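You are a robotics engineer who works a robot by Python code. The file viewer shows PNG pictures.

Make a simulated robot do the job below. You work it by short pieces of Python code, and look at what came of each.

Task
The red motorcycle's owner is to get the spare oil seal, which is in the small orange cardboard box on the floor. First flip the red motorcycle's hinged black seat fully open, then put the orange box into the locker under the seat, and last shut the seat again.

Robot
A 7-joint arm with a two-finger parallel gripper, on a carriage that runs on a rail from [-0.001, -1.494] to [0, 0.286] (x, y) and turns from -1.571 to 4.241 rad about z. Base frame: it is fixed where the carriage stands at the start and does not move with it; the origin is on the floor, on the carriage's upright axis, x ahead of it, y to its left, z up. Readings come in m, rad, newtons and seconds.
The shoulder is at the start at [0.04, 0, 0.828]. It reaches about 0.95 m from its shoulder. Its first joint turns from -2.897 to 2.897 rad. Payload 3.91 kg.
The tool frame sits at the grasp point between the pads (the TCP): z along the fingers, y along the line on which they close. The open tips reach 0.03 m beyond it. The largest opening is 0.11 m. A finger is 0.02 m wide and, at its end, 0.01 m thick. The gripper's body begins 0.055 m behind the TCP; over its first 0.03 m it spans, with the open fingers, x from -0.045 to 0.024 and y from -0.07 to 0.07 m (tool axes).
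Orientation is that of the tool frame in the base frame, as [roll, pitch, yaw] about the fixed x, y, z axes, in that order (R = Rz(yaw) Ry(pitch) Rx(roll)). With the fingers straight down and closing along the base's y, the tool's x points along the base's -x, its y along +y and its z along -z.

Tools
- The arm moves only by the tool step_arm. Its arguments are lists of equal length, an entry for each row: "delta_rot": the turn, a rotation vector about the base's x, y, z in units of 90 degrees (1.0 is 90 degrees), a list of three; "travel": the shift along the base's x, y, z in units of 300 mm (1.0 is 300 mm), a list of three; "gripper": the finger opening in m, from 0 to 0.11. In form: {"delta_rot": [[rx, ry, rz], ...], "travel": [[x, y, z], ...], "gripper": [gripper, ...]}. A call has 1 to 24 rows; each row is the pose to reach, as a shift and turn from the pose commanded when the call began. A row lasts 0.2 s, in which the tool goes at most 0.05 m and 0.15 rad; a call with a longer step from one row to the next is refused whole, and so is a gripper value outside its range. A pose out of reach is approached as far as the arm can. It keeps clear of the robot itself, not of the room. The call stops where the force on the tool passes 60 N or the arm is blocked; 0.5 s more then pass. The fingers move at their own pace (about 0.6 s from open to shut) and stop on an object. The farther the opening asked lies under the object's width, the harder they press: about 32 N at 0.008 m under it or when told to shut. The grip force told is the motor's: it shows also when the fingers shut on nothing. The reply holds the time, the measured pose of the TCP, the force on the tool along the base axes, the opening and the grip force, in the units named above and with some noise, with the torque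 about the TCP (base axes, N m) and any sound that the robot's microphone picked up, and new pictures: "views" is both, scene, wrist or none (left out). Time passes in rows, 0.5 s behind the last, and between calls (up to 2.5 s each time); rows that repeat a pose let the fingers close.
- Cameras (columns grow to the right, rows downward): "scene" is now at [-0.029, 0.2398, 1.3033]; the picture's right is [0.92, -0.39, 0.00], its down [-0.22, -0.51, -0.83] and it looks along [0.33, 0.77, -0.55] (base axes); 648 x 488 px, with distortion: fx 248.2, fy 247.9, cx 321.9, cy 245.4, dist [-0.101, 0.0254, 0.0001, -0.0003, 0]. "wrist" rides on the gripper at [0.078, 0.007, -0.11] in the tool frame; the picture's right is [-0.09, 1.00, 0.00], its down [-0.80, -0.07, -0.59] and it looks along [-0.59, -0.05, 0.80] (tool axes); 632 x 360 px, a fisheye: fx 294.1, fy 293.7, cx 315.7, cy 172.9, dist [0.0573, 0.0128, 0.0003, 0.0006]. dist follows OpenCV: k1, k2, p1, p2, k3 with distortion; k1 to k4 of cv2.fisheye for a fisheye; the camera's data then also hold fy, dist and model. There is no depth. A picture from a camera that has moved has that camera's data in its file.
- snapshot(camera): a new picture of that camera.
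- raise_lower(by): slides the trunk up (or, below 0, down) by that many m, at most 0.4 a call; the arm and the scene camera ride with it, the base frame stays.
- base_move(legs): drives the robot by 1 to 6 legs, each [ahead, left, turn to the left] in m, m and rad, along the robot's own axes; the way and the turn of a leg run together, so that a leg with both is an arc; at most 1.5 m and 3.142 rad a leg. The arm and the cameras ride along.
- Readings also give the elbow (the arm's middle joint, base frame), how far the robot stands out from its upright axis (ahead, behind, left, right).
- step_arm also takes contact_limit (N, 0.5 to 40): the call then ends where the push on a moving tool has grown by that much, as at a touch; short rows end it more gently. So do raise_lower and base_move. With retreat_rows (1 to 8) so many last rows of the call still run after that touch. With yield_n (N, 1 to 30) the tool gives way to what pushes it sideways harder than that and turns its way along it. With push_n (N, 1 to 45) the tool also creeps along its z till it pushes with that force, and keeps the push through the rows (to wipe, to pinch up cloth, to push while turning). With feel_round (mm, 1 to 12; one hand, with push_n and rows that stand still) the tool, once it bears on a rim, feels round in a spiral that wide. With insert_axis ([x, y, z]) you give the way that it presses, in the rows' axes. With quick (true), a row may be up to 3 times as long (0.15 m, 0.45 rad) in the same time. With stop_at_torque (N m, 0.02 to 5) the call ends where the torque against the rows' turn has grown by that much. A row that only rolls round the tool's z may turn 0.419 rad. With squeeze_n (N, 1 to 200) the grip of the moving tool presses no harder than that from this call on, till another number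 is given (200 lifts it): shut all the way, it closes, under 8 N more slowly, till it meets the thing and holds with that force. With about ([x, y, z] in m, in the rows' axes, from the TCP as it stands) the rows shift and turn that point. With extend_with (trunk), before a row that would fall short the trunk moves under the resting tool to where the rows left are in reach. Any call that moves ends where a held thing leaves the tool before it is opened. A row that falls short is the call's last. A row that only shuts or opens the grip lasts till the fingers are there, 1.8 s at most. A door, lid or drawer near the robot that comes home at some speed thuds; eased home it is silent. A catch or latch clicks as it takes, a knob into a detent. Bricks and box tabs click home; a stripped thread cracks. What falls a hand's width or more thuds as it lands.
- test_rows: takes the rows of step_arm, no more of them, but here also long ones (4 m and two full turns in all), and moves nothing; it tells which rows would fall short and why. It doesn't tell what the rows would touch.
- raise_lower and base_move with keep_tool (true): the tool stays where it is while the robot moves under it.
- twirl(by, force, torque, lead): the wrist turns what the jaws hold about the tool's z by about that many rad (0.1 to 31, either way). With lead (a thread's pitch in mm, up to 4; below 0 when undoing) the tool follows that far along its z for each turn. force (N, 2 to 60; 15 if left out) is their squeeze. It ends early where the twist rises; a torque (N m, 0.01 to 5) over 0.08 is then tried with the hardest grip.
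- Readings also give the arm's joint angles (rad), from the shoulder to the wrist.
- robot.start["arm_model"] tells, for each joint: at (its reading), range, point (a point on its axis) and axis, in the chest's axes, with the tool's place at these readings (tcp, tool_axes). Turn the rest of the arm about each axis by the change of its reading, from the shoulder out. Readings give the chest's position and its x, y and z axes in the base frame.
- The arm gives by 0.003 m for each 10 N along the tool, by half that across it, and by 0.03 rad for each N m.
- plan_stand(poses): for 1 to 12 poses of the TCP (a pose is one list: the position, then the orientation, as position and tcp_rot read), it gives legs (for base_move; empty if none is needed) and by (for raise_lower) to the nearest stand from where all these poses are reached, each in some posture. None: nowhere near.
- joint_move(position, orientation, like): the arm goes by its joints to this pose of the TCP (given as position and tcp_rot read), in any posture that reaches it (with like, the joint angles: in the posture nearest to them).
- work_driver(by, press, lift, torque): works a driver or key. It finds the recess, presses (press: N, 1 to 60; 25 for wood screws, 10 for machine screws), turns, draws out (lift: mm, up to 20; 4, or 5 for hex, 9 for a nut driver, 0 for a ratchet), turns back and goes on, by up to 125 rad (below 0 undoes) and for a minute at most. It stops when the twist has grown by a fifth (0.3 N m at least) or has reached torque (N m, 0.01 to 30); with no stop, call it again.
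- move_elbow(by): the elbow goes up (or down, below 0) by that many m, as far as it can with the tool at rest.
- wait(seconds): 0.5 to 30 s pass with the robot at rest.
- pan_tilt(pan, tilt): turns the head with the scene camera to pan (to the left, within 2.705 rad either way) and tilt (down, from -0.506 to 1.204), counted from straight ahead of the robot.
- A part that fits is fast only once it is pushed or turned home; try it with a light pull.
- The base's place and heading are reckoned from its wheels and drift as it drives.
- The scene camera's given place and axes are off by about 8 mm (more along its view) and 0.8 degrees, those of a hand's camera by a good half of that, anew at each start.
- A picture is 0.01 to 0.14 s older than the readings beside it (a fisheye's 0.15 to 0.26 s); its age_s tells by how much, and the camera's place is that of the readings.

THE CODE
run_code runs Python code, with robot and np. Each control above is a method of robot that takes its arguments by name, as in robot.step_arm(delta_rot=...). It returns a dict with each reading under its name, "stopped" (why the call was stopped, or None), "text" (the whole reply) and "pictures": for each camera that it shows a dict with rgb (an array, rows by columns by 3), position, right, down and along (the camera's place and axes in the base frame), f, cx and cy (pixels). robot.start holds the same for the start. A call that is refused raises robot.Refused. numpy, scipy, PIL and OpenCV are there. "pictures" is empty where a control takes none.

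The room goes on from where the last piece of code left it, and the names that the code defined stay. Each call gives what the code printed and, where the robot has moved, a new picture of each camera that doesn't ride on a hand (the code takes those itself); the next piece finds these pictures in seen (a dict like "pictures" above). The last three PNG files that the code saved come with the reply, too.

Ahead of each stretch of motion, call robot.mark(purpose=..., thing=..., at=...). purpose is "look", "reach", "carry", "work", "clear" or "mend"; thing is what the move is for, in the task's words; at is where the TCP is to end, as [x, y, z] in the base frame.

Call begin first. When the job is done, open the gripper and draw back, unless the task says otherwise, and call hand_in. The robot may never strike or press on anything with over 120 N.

Request:
begin()

```text
The code runs in /workdir/runs/start0.
t: 0.0
position: [-0.0484, 0.4038, 0.9995]
tcp_rot: [-3.141, 0.0, 3.14]
ft_force: [0.6, -0.2, -0.3]
moment: [0.02, 0.04, -0.02]
grip_width: 0.11
gripper_force: 0.1
joint angles: [-1.536, 0.038, 0.258, 1.641, -0.01, 1.463, 1.796]
elbow: [0.0306, 0.0491, 1.2067]
trunk travel left (down, up): [-0.273, 0.317]
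robot x, y, heading: [0.0001, -0.0002, -0.003]
stands out: [0.209, 0.209, 0.496, 1.704]
chest position: [-0.0, -0.0002, 0.8272]
chest axes: [[1.0, 0.0, 0.0], [0.0, 1.0, 0.0], [0.0, 0.0, 1.0]]
head pan, tilt: [1.166, 0.583]
at 0 s; pictures: scene
```

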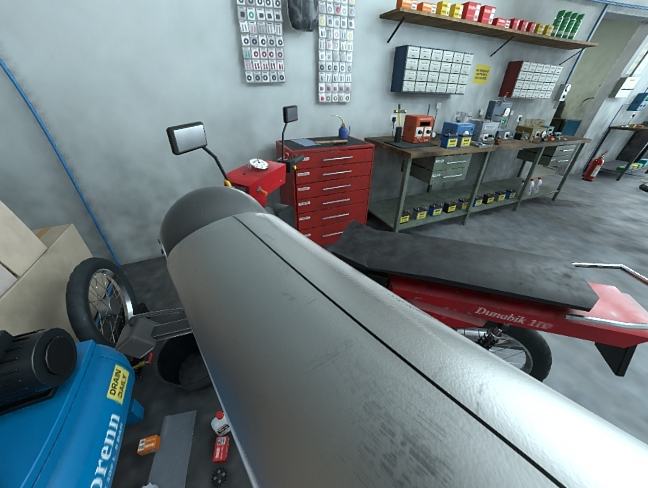

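```python
import numpy as np, cv2
from PIL import Image
s=robot.start
for k,v in s.items():
    if k not in('pictures','text'): print(k,v)
for k,p in s['pictures'].items():
    print(k,{a:b for a,b in p.items() if a!='rgb'})
w=robot.snapshot(camera='wrist')
p=w['pictures']['wrist']
print({a:b for a,b in p.items() if a!='rgb'})
Image.fromarray(p['rgb']).resize((1264,720),Image.LANCZOS).save('w0.png')
Image.fromarray(s['pictures']['scene']['rgb']).resize((1296,976),Image.LANCZOS).save('s0.png')
print([m for m in dir(robot) if not m.startswith('_')])
```

```text
stopped None
t 0.0
position [-0.0484, 0.4038, 0.9995]
tcp_rot [-3.141, 0.0, 3.14]
ft_force [0.6, -0.2, -0.3]
moment [0.02, 0.04, -0.02]
grip_width 0.11
gripper_force 0.1
joint angles [-1.536, 0.038, 0.258, 1.641, -0.01, 1.463, 1.796]
elbow [0.0306, 0.0491, 1.2067]
trunk travel left (down, up) [-0.273, 0.317]
robot x, y, heading [0.0001, -0.0002, -0.003]
stands out [0.209, 0.209, 0.496, 1.704]
chest position [-0.0, -0.0002, 0.8272]
chest axes [[1.0, 0.0, 0.0], [0.0, 1.0, 0.0], [0.0, 0.0, 1.0]]
head pan, tilt [1.166, 0.583]
arm_model {'at': [-1.53606, 0.0391, 0.25901, 1.64061, -0.00995, 1.46328, 1.79594], 'range': [[-2.86234, 2.86234], [-1.46608, 2.05949], [-2.56563, 2.56563], [0.03491, 2.56563], [-2.86234, 2.86234], [-2.00713, 2.00713], [-3.00197, 3.00197]], 'point': [[0.04, 0.0, -0.16], [0.04, 0.0, 0.0], [0.0402, 0.0044, 0.1139], [0.0321, 0.0517, 0.3783], [0.006, 0.1673, 0.4035], [-0.0483, 0.4046, 0.3772], [-0.0483, 0.4046, 0.3072]], 'axis': [[0.0, 0.0, -1.0], [-0.9994, 0.0348, 0.0], [0.0014, 0.039, 0.9992], [-0.975, -0.2221, 0.01], [-0.2219, 0.9691, -0.1073], [-0.9748, -0.2232, 0.0001], [-0.0001, 0.0, -1.0]], 'slides': [False, False, False, False, False, False, False], 'tcp': [-0.0483, 0.4046, 0.1722], 'tool_axes':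 [[-1.0, 0.0001, 0.0001], [0.0001, 1.0, 0.0], [-0.0001, 0.0, -1.0]]}
scene {'position': array([-0.029 ,  0.2398,  1.3033]), 'right': array([ 0.9193, -0.3936,  0.    ]), 'down': array([-0.2167, -0.5061, -0.8348]), 'along': array([ 0.3286,  0.7675, -0.5505]), 'f': 248.2, 'cx': 321.9, 'cy': 245.4, 'fy': 247.9, 'dist': array([-1.01e-01,  2.54e-02,  1.00e-04, -3.00e-04,  0.00e+00]), 'model': 'radial', 'age_s': 0.04}
wrist {'position': array([-0.1249,  0.4109,  1.1095]), 'right': array([8.810e-02, 9.961e-01, 1.000e-04]), 'down': array([ 0.8014, -0.071 ,  0.5939]), 'along': array([ 0.5916, -0.0523, -0.8045]), 'f': 294.1, 'cx': 315.7, 'cy': 172.9, 'fy': 293.7, 'dist': array([0.0573, 0.0128, 0.0003, 0.0006]), 'model': 'fisheye', 'age_s': 0.179}
{'position': array([-0.1249,  0.4109,  1.1095]), 'right': array([8.810e-02, 9.961e-01, 1.000e-04]), 'down': array([ 0.8014, -0.071 ,  0.5939]), 'along': array([ 0.5916, -0.0523, -0.8045]), 'f': 294.1, 'cx': 315.7, 'cy': 172.9, 'fy': 293.7, 'dist': array([0.0573, 0.0128, 0.0003, 0.0006]), 'model': 'fisheye', 'age_s': 0.179}
['Refused', 'start']
at 0 s; pictures: w0.png, s0.png
```

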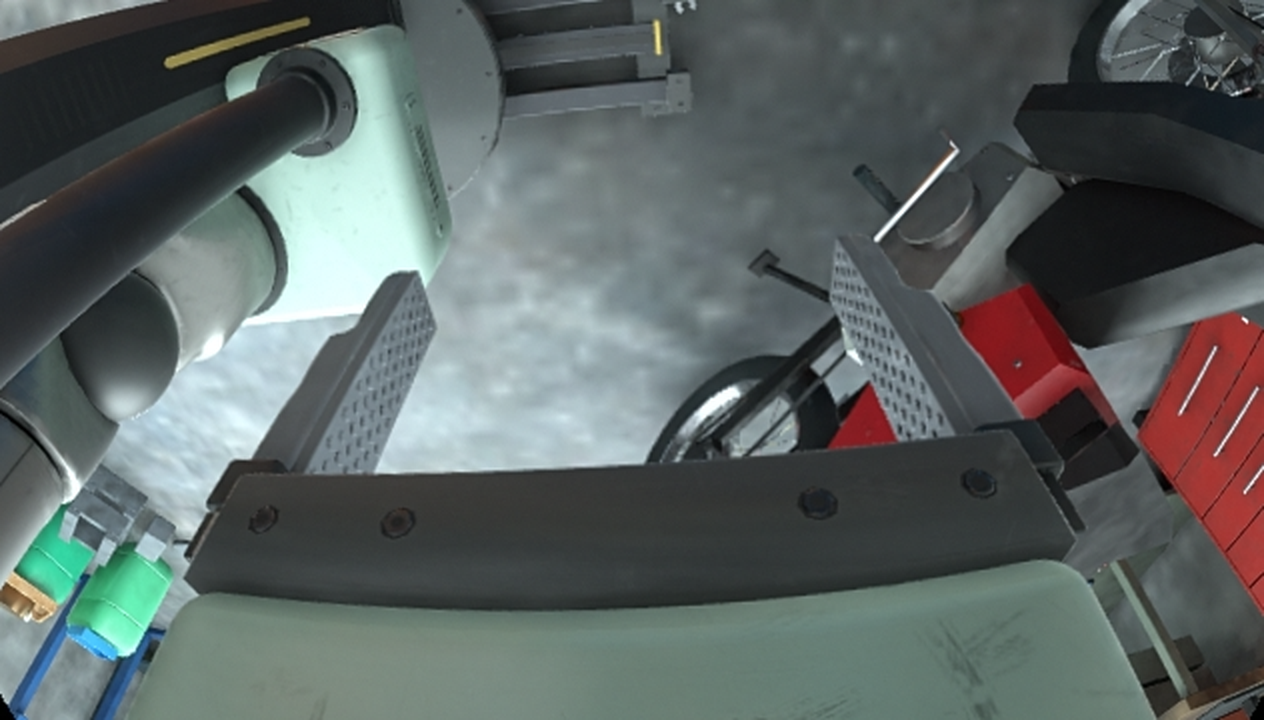

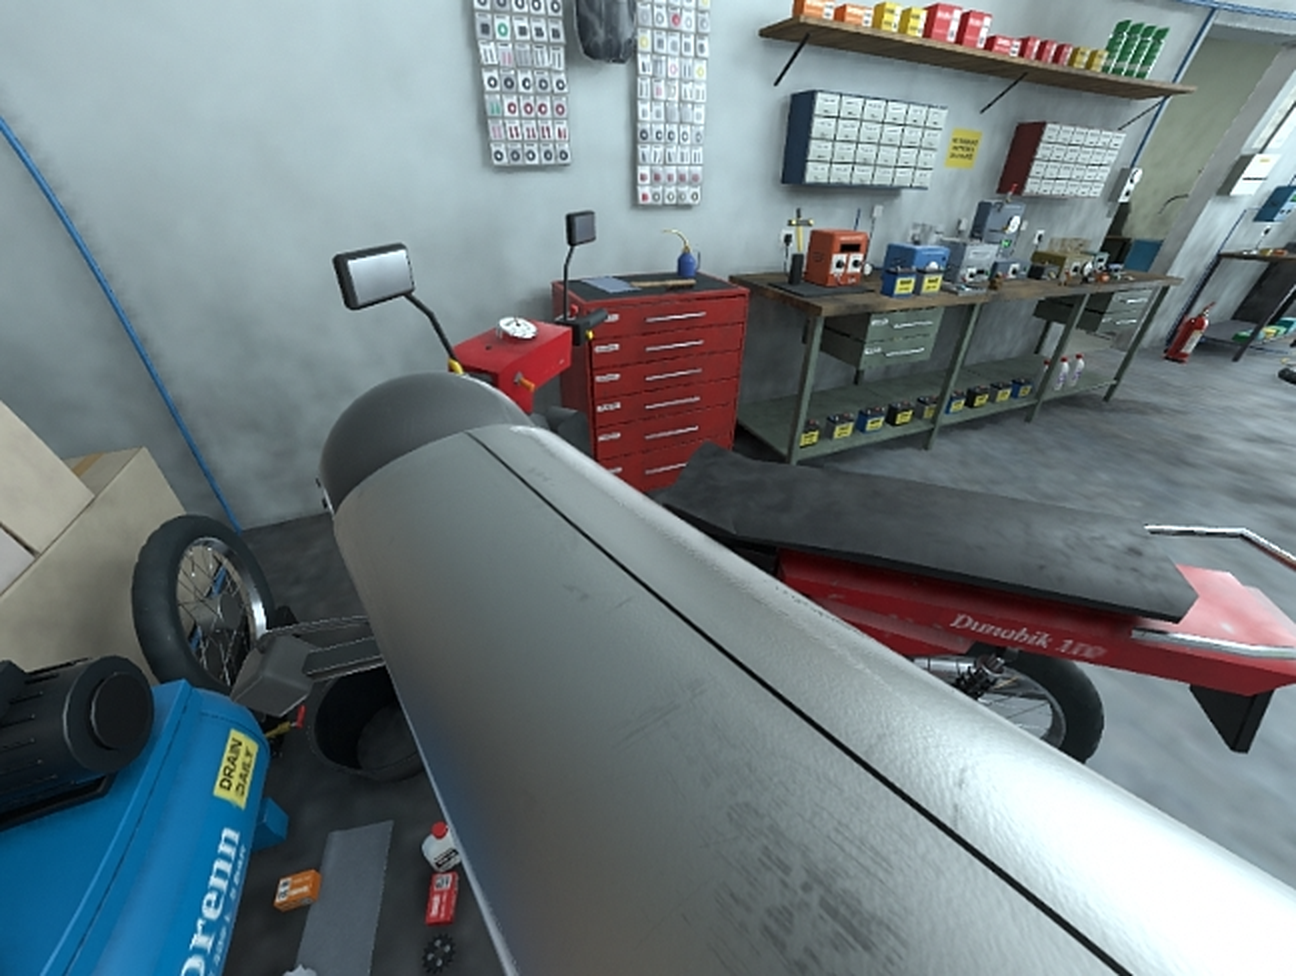

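```python
from scipy.spatial.transform import Rotation as Rot
np.set_printoptions(precision=4,suppress=True)
def K(p): return np.array([[p['f'],0,p['cx']],[0,p['fy'],p['cy']],[0,0,1.]])
def Rc(p): return np.array([p['right'],p['down'],p['along']]).T
def ray(p,u,v):
    pt=np.array([[[u,v]]],float)
    if p['model']=='fisheye':
        x=(u-p['cx'])/p['f'];y=(v-p['cy'])/p['fy'];td=np.hypot(x,y);t=td;k=p['dist']
        for i in range(30):
            t-= (t*(1+k[0]*t**2+k[1]*t**4+k[2]*t**6+k[3]*t**8)-td)/(1+3*k[0]*t**2+5*k[1]*t**4+7*k[2]*t**6+9*k[3]*t**8)
        d=np.array([np.sin(t)*x/max(td,1e-9),np.sin(t)*y/max(td,1e-9),np.cos(t)])
    else:
        n=cv2.undistortPointsIter(pt,K(p),np.array(p['dist']),None,None,(3,100,1e-9))[0,0]
        d=np.array([n[0],n[1],1.])
    d=Rc(p)@d
    return d/np.linalg.norm(d)
def onz(p,u,v,z=0):
    d=ray(p,u,v);o=np.array(p['position']);return o+d*(z-o[2])/d[2]
def proj(p,X):
    X=np.atleast_2d(np.array(X,float));c=(X-p['position'])@Rc(p)
    if p['model']=='fisheye':
        r=np.hypot(c[:,0],c[:,1]);t=np.arctan2(r,c[:,2]);k=p['dist']
        td=t*(1+k[0]*t**2+k[1]*t**4+k[2]*t**6+k[3]*t**8)
        o=np.c_[p['cx']+p['f']*td*c[:,0]/np.maximum(r,1e-9),p['cy']+p['fy']*td*c[:,1]/np.maximum(r,1e-9)]
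    else:
        o=cv2.projectPoints(c,np.zeros(3),np.zeros(3),K(p),np.array(p['dist']))[0][:,0]
    return o
def tri(obs):
    A=np.zeros((3,3));b=np.zeros(3)
    for p,u,v in obs:
        d=ray(p,u,v);M=np.eye(3)-np.outer(d,d);A+=M;b+=M@p['position']
    X=np.linalg.solve(A,b)
    return X,[np.round(proj(p,X)[0]-[u,v],1) for p,u,v in obs]
def crop(p,box,sc,name,grid=True,gain=1.0,step=20):
    x0,y0,x1,y1=box
    im=p['rgb'][y0:y1,x0:x1]
    if gain!=1: im=(255*(im/255.)**(1/gain)).astype(np.uint8)
    im=cv2.resize(im,None,fx=sc,fy=sc,interpolation=cv2.INTER_CUBIC).copy()
    if grid:
        for x in range((x0//step+1)*step,x1,step):
            X=int((x-x0+.5)*sc);cv2.line(im,(X,0),(X,8),(255,255,0),1);cv2.putText(im,str(x),(X-12,20),0,0.4,(255,255,0),1)
            for y in range((y0//step+1)*step,y1,step):
                cv2.circle(im,(X,int((y-y0+.5)*sc)),1,(255,255,0),-1)
        for y in range((y0//step+1)*step,y1,step):
            Y=int((y-y0+.5)*sc);cv2.line(im,(0,Y),(8,Y),(255,255,0),1);cv2.putText(im,str(y),(10,Y+4),0,0.4,(255,255,0),1)
    Image.fromarray(im).save(name)
S0=s['pictures']['scene'];W0=p
print('box',onz(S0,148,445,0.02))
for n,(u,v) in dict(seatRL=(591,309),seatRtop=(598,298),seatRR=(572,260),front=(353,222),ml=(367,266)).items():
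    print(n,onz(S0,u,v,0.75),onz(S0,u,v,0.8))
print('rear wheel', onz(S0,530,395,0.1))
print('stand', onz(W0,382,132,0))
crop(S0,(300,190,648,400),4,'a.png',gain=1.4)
crop(S0,(60,330,280,488),5,'b.png',gain=1.4)
```

```text
box [-0.5971  0.8596  0.02  ]
seatRL [0.9337 0.3467 0.75  ] [0.8467 0.337  0.8   ]
seatRtop [1.0164 0.3612 0.75  ] [0.9219 0.3502 0.8   ]
seatRR [1.1877 0.5153 0.75  ] [1.0778 0.4904 0.8   ]
front [0.5162 1.1386 0.75  ] [0.4669 1.0574 0.8   ]
ml [0.3977 0.8228 0.75  ] [0.3591 0.7701 0.8   ]
rear wheel [1.0958 0.3167 0.1   ]
stand [0.4968 0.644  0.    ]
at 0 s; pictures: a.png, b.png
```

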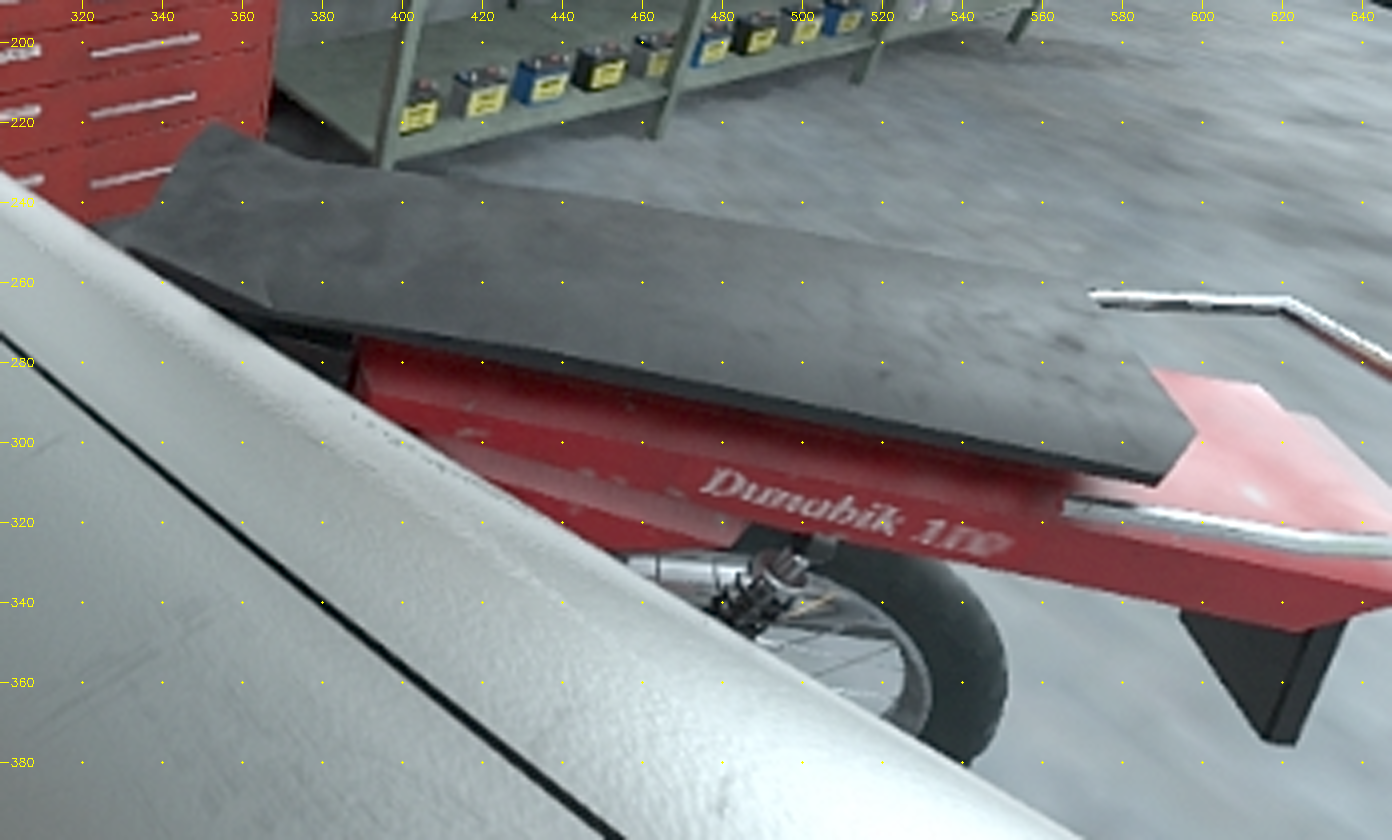

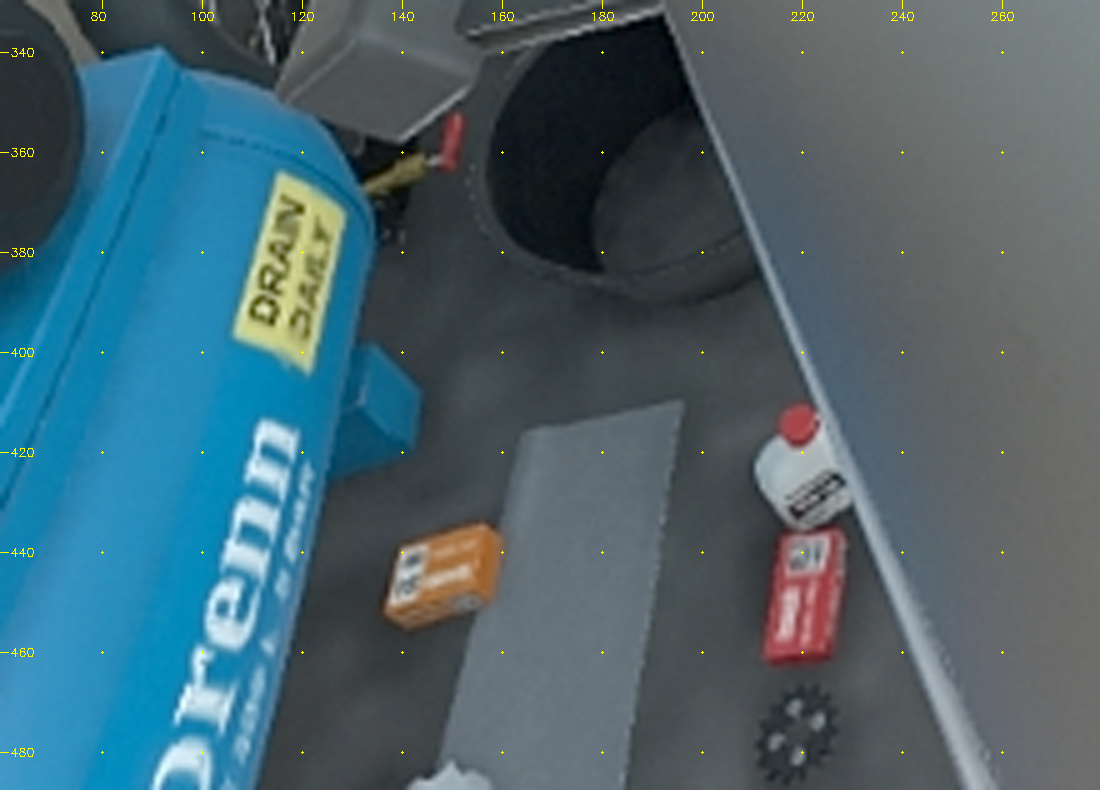

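```python
robot.mark(purpose='look',thing='orange cardboard box on the floor',at=[-0.0484,0.4038,0.9995])
r=robot.pan_tilt(pan=2.45,tilt=1.0)
print(r['text'])
S1=r['pictures']['scene'];print({a:b for a,b in S1.items() if a!='rgb'})
crop(S1,(0,0,648,488),2,'a.png',gain=1.3,step=50)
```

```text
t: 1.9
position: [-0.0484, 0.4038, 0.9995]
tcp_rot: [-3.141, 0.0, 3.14]
ft_force: [0.5, 0.4, 0.2]
moment: [0.04, -0.01, 0.01]
grip_width: 0.11
gripper_force: 0.0
joint angles: [-1.536, 0.038, 0.258, 1.641, -0.01, 1.463, 1.796]
elbow: [0.0306, 0.0491, 1.2067]
trunk travel left (down, up): [-0.273, 0.317]
robot x, y, heading: [0.0001, -0.0002, -0.003]
stands out: [0.209, 0.209, 0.496, 1.704]
chest position: [-0.0, -0.0002, 0.8272]
chest axes: [[1.0, 0.0, 0.0], [0.0, 1.0, 0.0], [0.0, 0.0, 1.0]]
head pan, tilt: [2.452, 1.0]
{'position': array([-0.1255,  0.1979,  1.2667]), 'right': array([0.6363, 0.7714, 0.    ]), 'down': array([ 0.6493, -0.5356, -0.54  ]), 'along': array([-0.4166,  0.3436, -0.8417]), 'f': 248.2, 'cx': 321.9, 'cy': 245.4, 'fy': 247.9, 'dist': array([-0.101 ,  0.0254,  0.0001, -0.0003,  0.    ]), 'model': 'radial', 'age_s': 0.036}
at 2 s; pictures: scene, a.png
```

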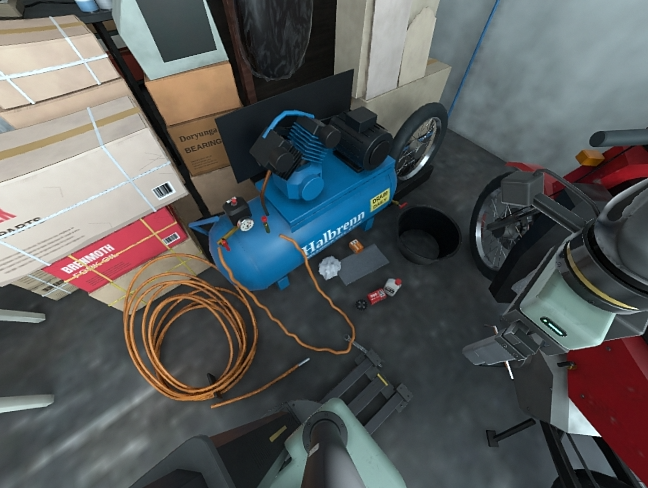

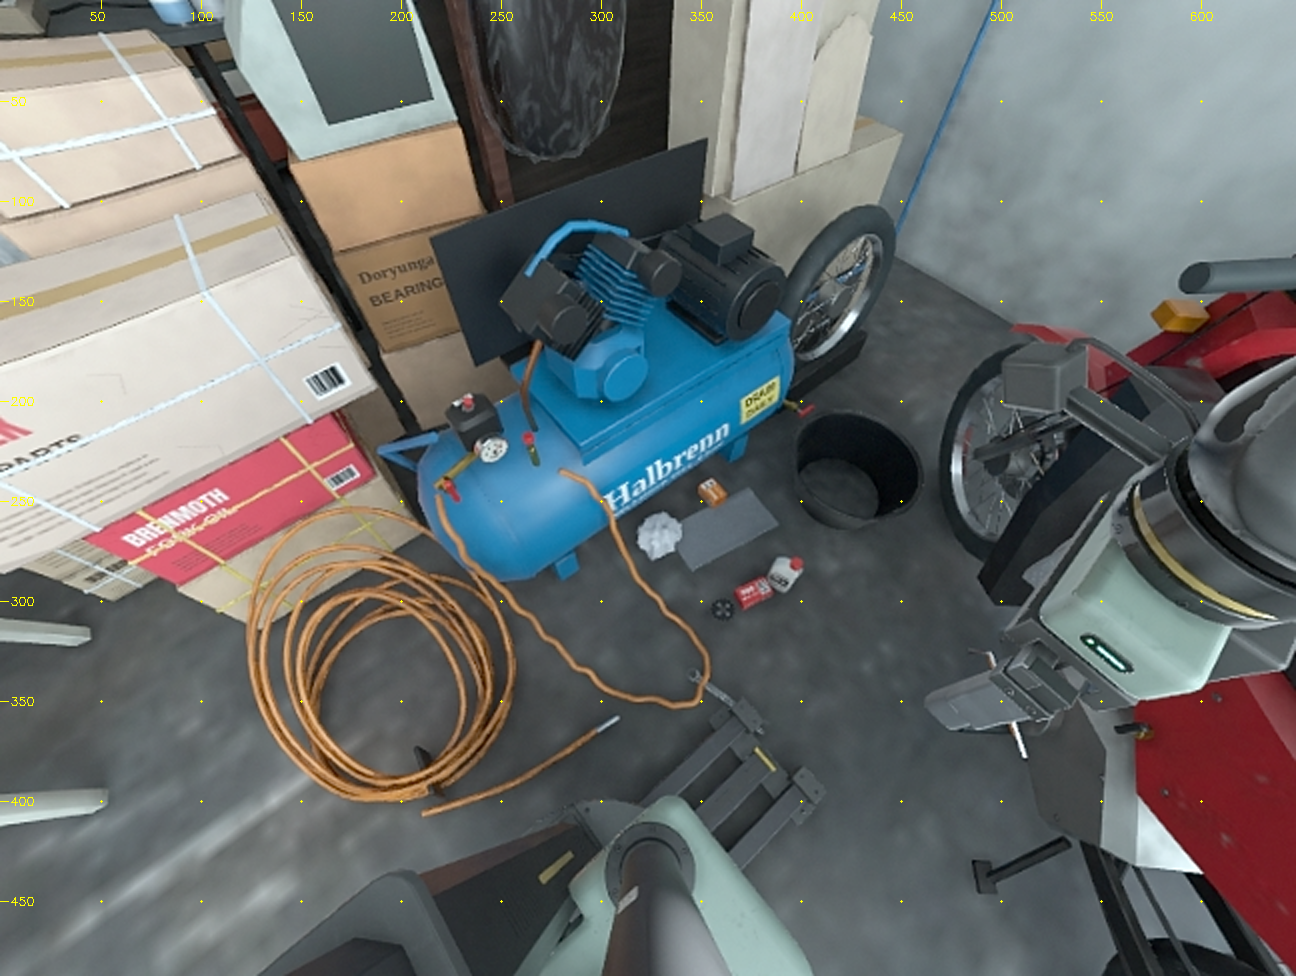

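```python
crop(S1,(300,200,440,320),9,'a.png',gain=1.3,step=10)
print(onz(S1,356,246,0.02), tri([(S0,148,445),(S1,356,246)]))
B=onz(S1,356,246,0.02)
def rpy(R): return Rot.from_matrix(R).as_euler('xyz')
def RM(e): return Rot.from_euler('xyz',e).as_matrix()
def frame(z,y):
    z=np.array(z,float);z/=np.linalg.norm(z);y=np.array(y,float);y-=z*(y@z);y/=np.linalg.norm(y)
    return np.array([np.cross(y,z),y,z]).T
out=np.array([B[0],B[1]-0.286,0]);out/=np.linalg.norm(out)
for tilt in (0,15,30,45,55):
    t=np.radians(tilt)
    R=frame(out*np.sin(t)+np.array([0,0,-1])*np.cos(t),np.cross([0,0,1],out))
    try:
        r=robot.plan_stand(poses=[list(B)+list(rpy(R))]);print(tilt,r['text'])
    except robot.Refused as e: print(e)
```

```text
[-0.6097  0.8612  0.02  ] (array([-0.6513,  0.9188, -0.0952]), [array([-0.6, -0.6]), array([-0.1,  0.6])])
0 legs: None
by: None
15 legs: None
by: None
30 legs: None
by: None
45 legs: None
by: None
55 legs: None
by: None
at 2 s; pictures: scene, a.png
```

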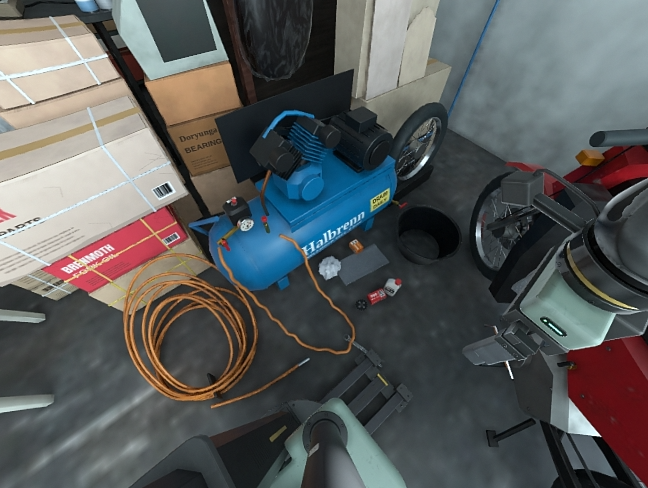

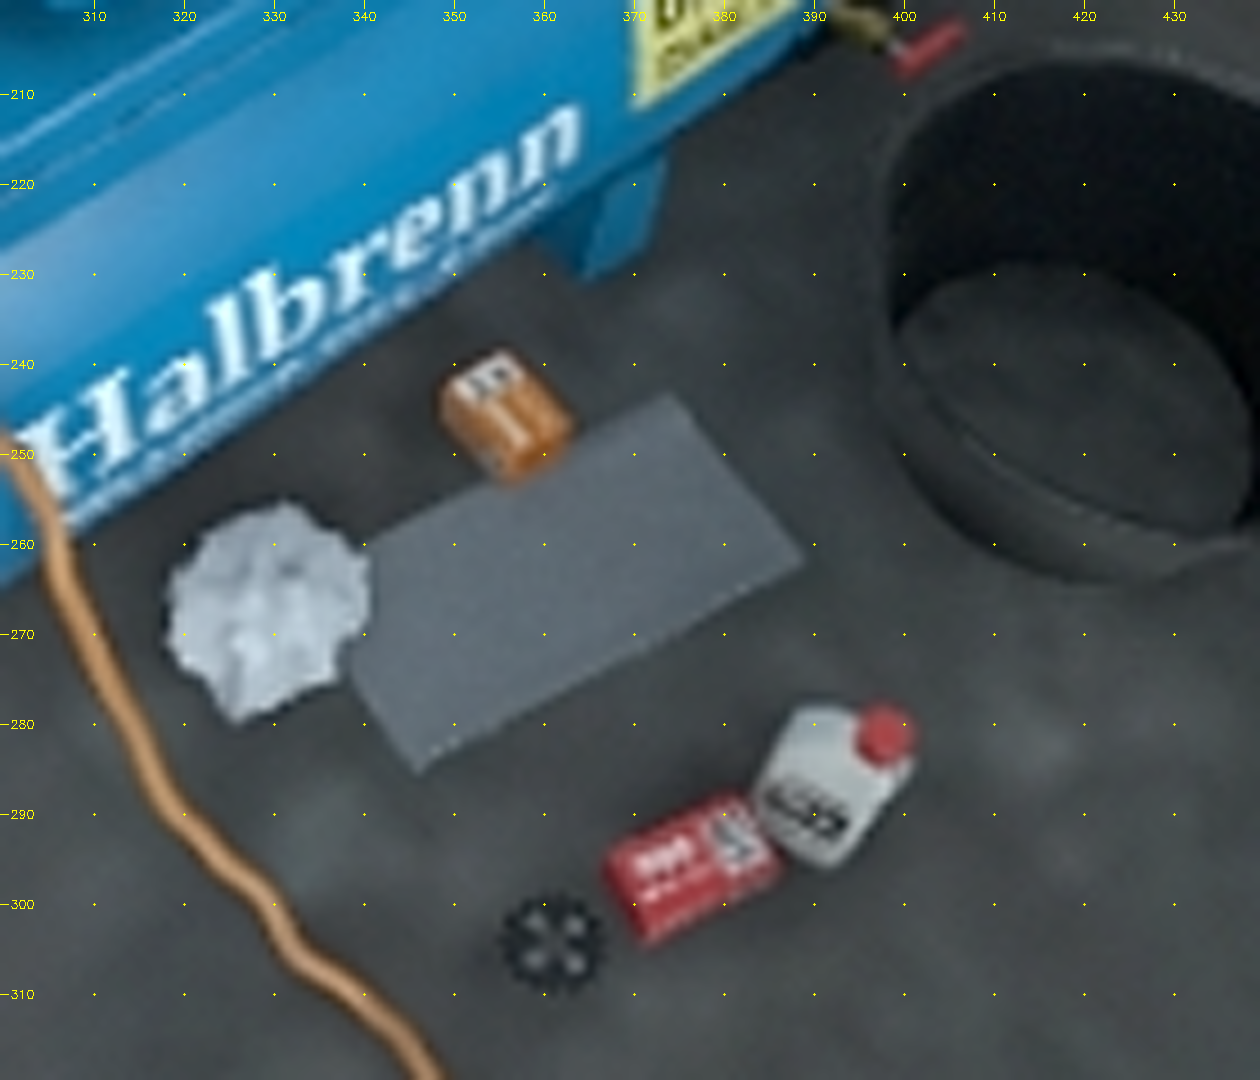

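```python
robot.mark(purpose='look',thing="red motorcycle's seat and the floor",at=[-0.0484,0.4038,0.9995])
r=robot.pan_tilt(pan=0.1,tilt=0.75)
S2=r['pictures']['scene'];print({a:b for a,b in S2.items() if a!='rgb'})
crop(S2,(0,0,648,488),2,'a.png',gain=1.3,step=50)
```

```text
{'position': array([0.0226, 0.159 , 1.2875]), 'right': array([ 0.0987, -0.9951,  0.    ]), 'down': array([-0.679 , -0.0673, -0.7311]), 'along': array([ 0.7275,  0.0722, -0.6823]), 'f': 248.2, 'cx': 321.9, 'cy': 245.4, 'fy': 247.9, 'dist': array([-0.101 ,  0.0254,  0.0001, -0.0003,  0.    ]), 'model': 'radial', 'age_s': 0.037}
at 5 s; pictures: scene, a.png
```

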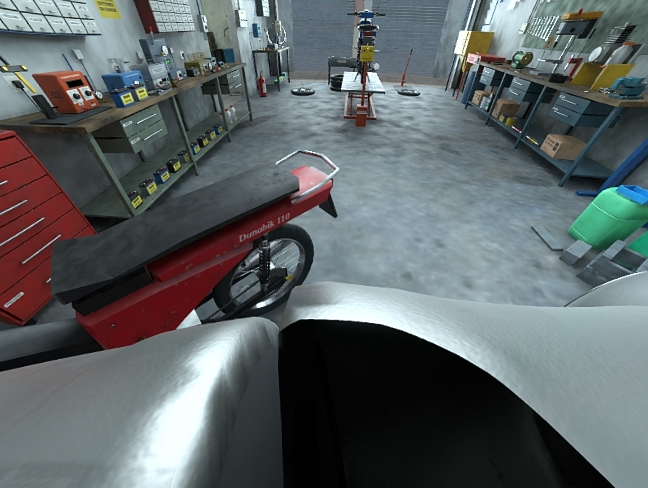

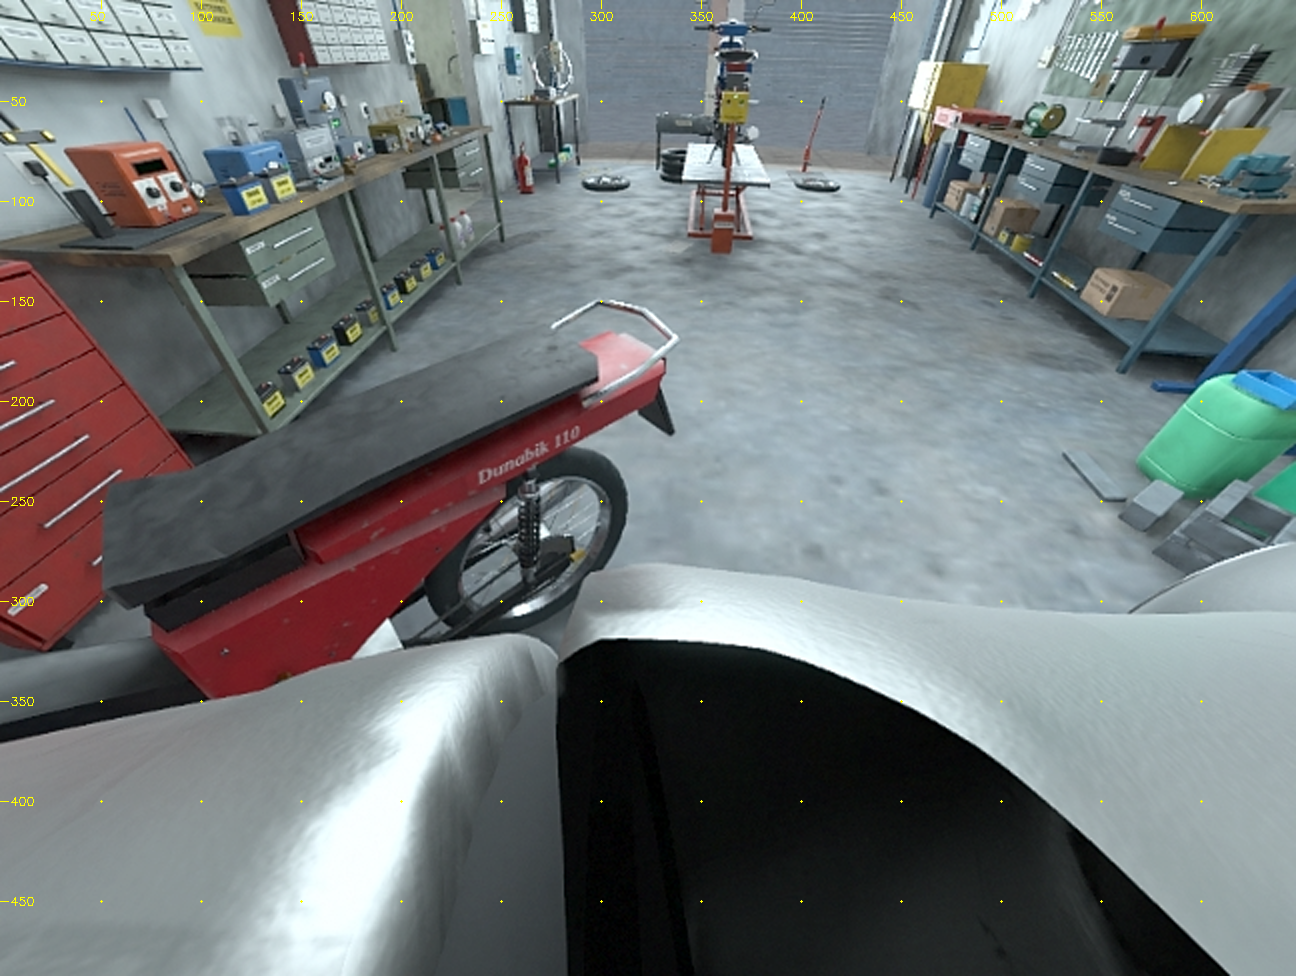

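```python
crop(S2,(30,200,210,360),7,'a.png',gain=1.8,step=10)
crop(S2,(190,135,350,265),8,'b.png',gain=1.5,step=10)
crop(W0,(400,20,632,260),5,'c.png',gain=1.8,step=20)
for uv in [(371,350),(403,383),(412,397),(380,378)]: print(uv,onz(S1,*uv,0.03))
for uv in [(345,37),(345,56),(328,18)]: print(uv,onz(W0,*uv,0.03))
print('stand',onz(S1,491,438,0.005),onz(W0,382,132,0.005))
for d in (0.0,0.02,0.04,0.06,0.1,0.15):
  for tilt in (30,45,55):
    t=np.radians(tilt)
    R=frame(out*np.sin(t)+np.array([0,0,-1])*np.cos(t),np.cross([0,0,1],out))
    r=robot.plan_stand(poses=[list(B-out*d+[0,0,0.01])+list(rpy(R))]);print(d,tilt,r['text'].replace('\n',' '))
```

```text
(371, 350) [-0.1346  0.5071  0.03  ]
(403, 383) [0.0628 0.5157 0.03  ]
(412, 397) [0.1279 0.5036 0.03  ]
(380, 378) [-0.0204  0.4518  0.03  ]
(345, 37) [0.0775 0.4979 0.03  ]
(345, 56) [0.1483 0.4944 0.03  ]
(328, 18) [0.005  0.4424 0.03  ]
stand [0.4679 0.6477 0.005 ] [0.494 0.643 0.005]
0.0 30 legs: None by: None
0.0 45 legs: None by: None
0.0 55 legs: None by: None
0.02 30 legs: None by: None
0.02 45 legs: None by: None
0.02 55 legs: None by: None
0.04 30 legs: None by: None
0.04 45 legs: None by: None
0.04 55 legs: None by: None
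0.06 30 legs: None by: None
0.06 45 legs: None by: None
0.06 55 legs: None by: None
0.1 30 legs: None by: None
0.1 45 legs: None by: None
0.1 55 legs: None by: None
0.15 30 legs: [[0.0001, 0.2902, 0.0], [0.0, 0.0, 1.571]] by: -0.2
0.15 45 legs: [[0.0001, 0.2902, 0.0], [0.0, 0.0, 1.047]] by: -0.2
0.15 55 legs: [[0.0001, 0.2902, 0.0], [0.0, 0.0, 1.047]] by: -0.2
at 5 s; pictures: scene, a.png, b.png, c.png
```

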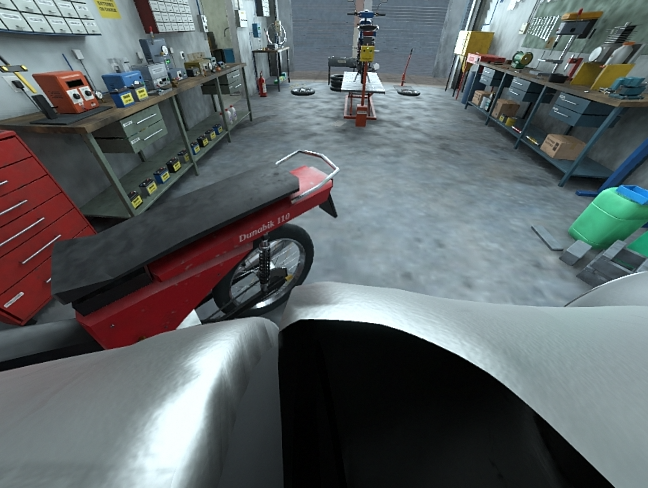

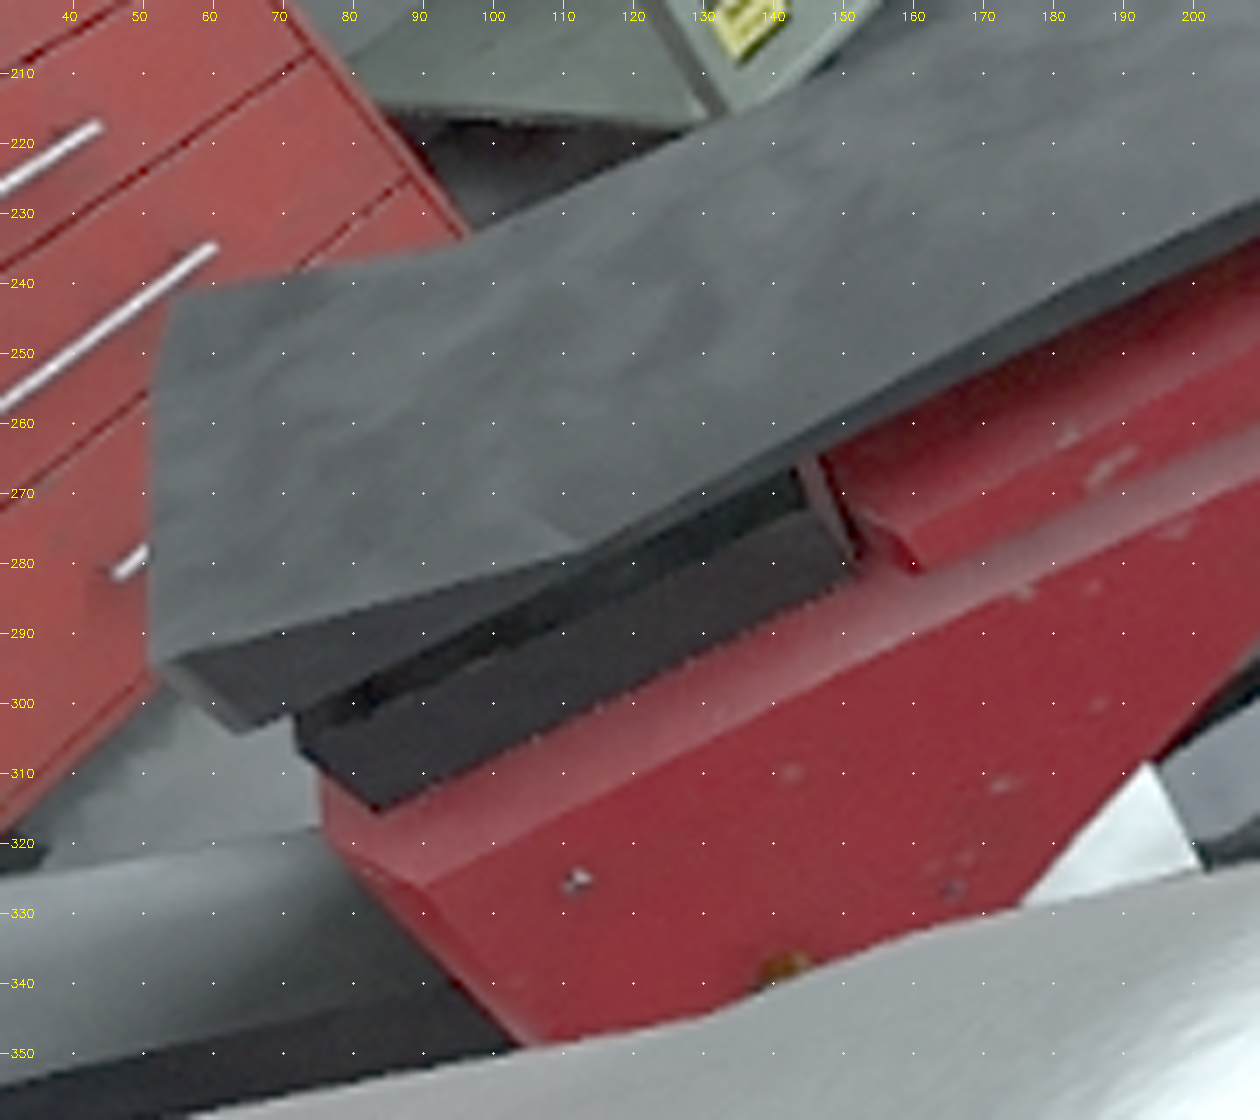

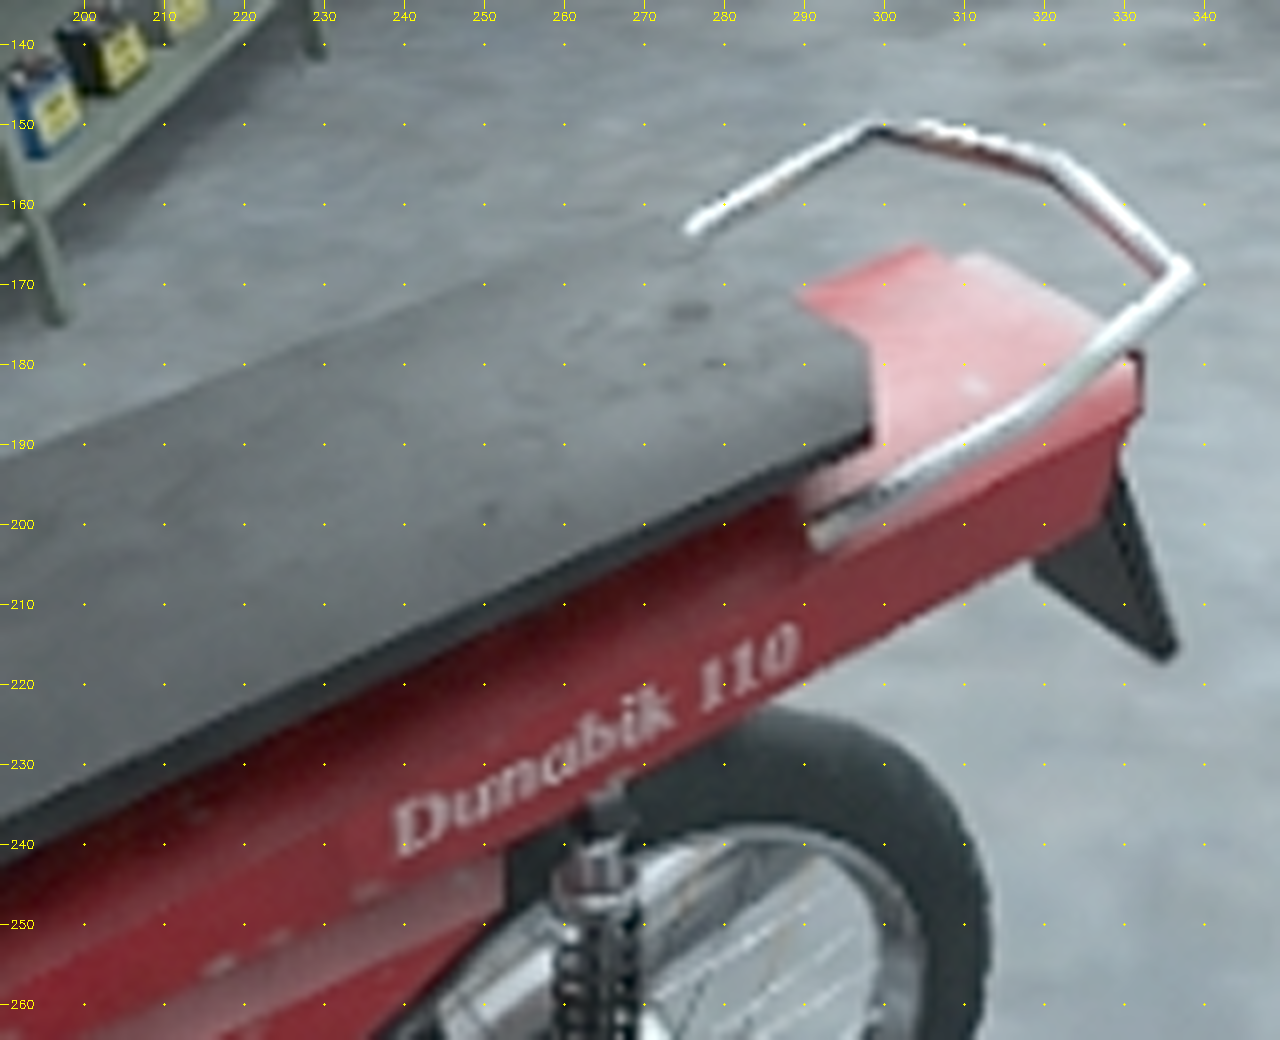

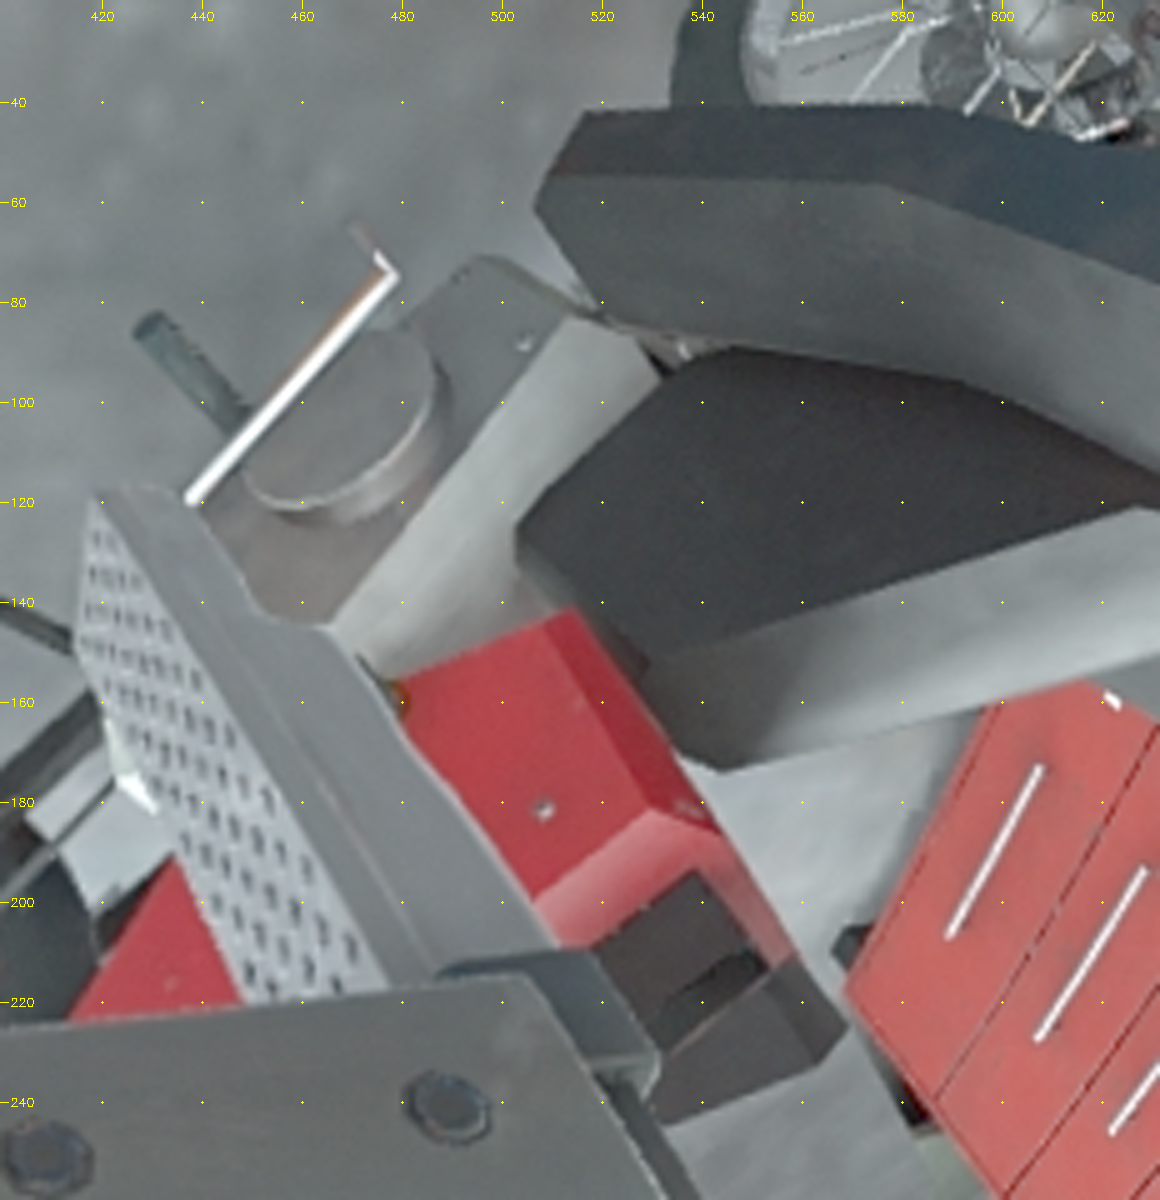

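```python
robot.mark(purpose='look',thing="orange cardboard box on the floor",at=[-0.0484,0.4038,0.9995])
r=robot.pan_tilt(pan=-1.75,tilt=0.75)
S3=r['pictures']['scene'];print({a:b for a,b in S3.items() if a!='rgb'})
crop(S3,(0,0,648,488),2,'a.png',gain=1.3,step=50)
```

```text
{'position': array([-0.0835,  0.0609,  1.2875]), 'right': array([-0.9841,  0.1774,  0.    ]), 'down': array([ 0.121 ,  0.6714, -0.7311]), 'along': array([-0.1297, -0.7195, -0.6822]), 'f': 248.2, 'cx': 321.9, 'cy': 245.4, 'fy': 247.9, 'dist': array([-0.101 ,  0.0254,  0.0001, -0.0003,  0.    ]), 'model': 'radial', 'age_s': 0.038}
at 7 s; pictures: scene, a.png
```

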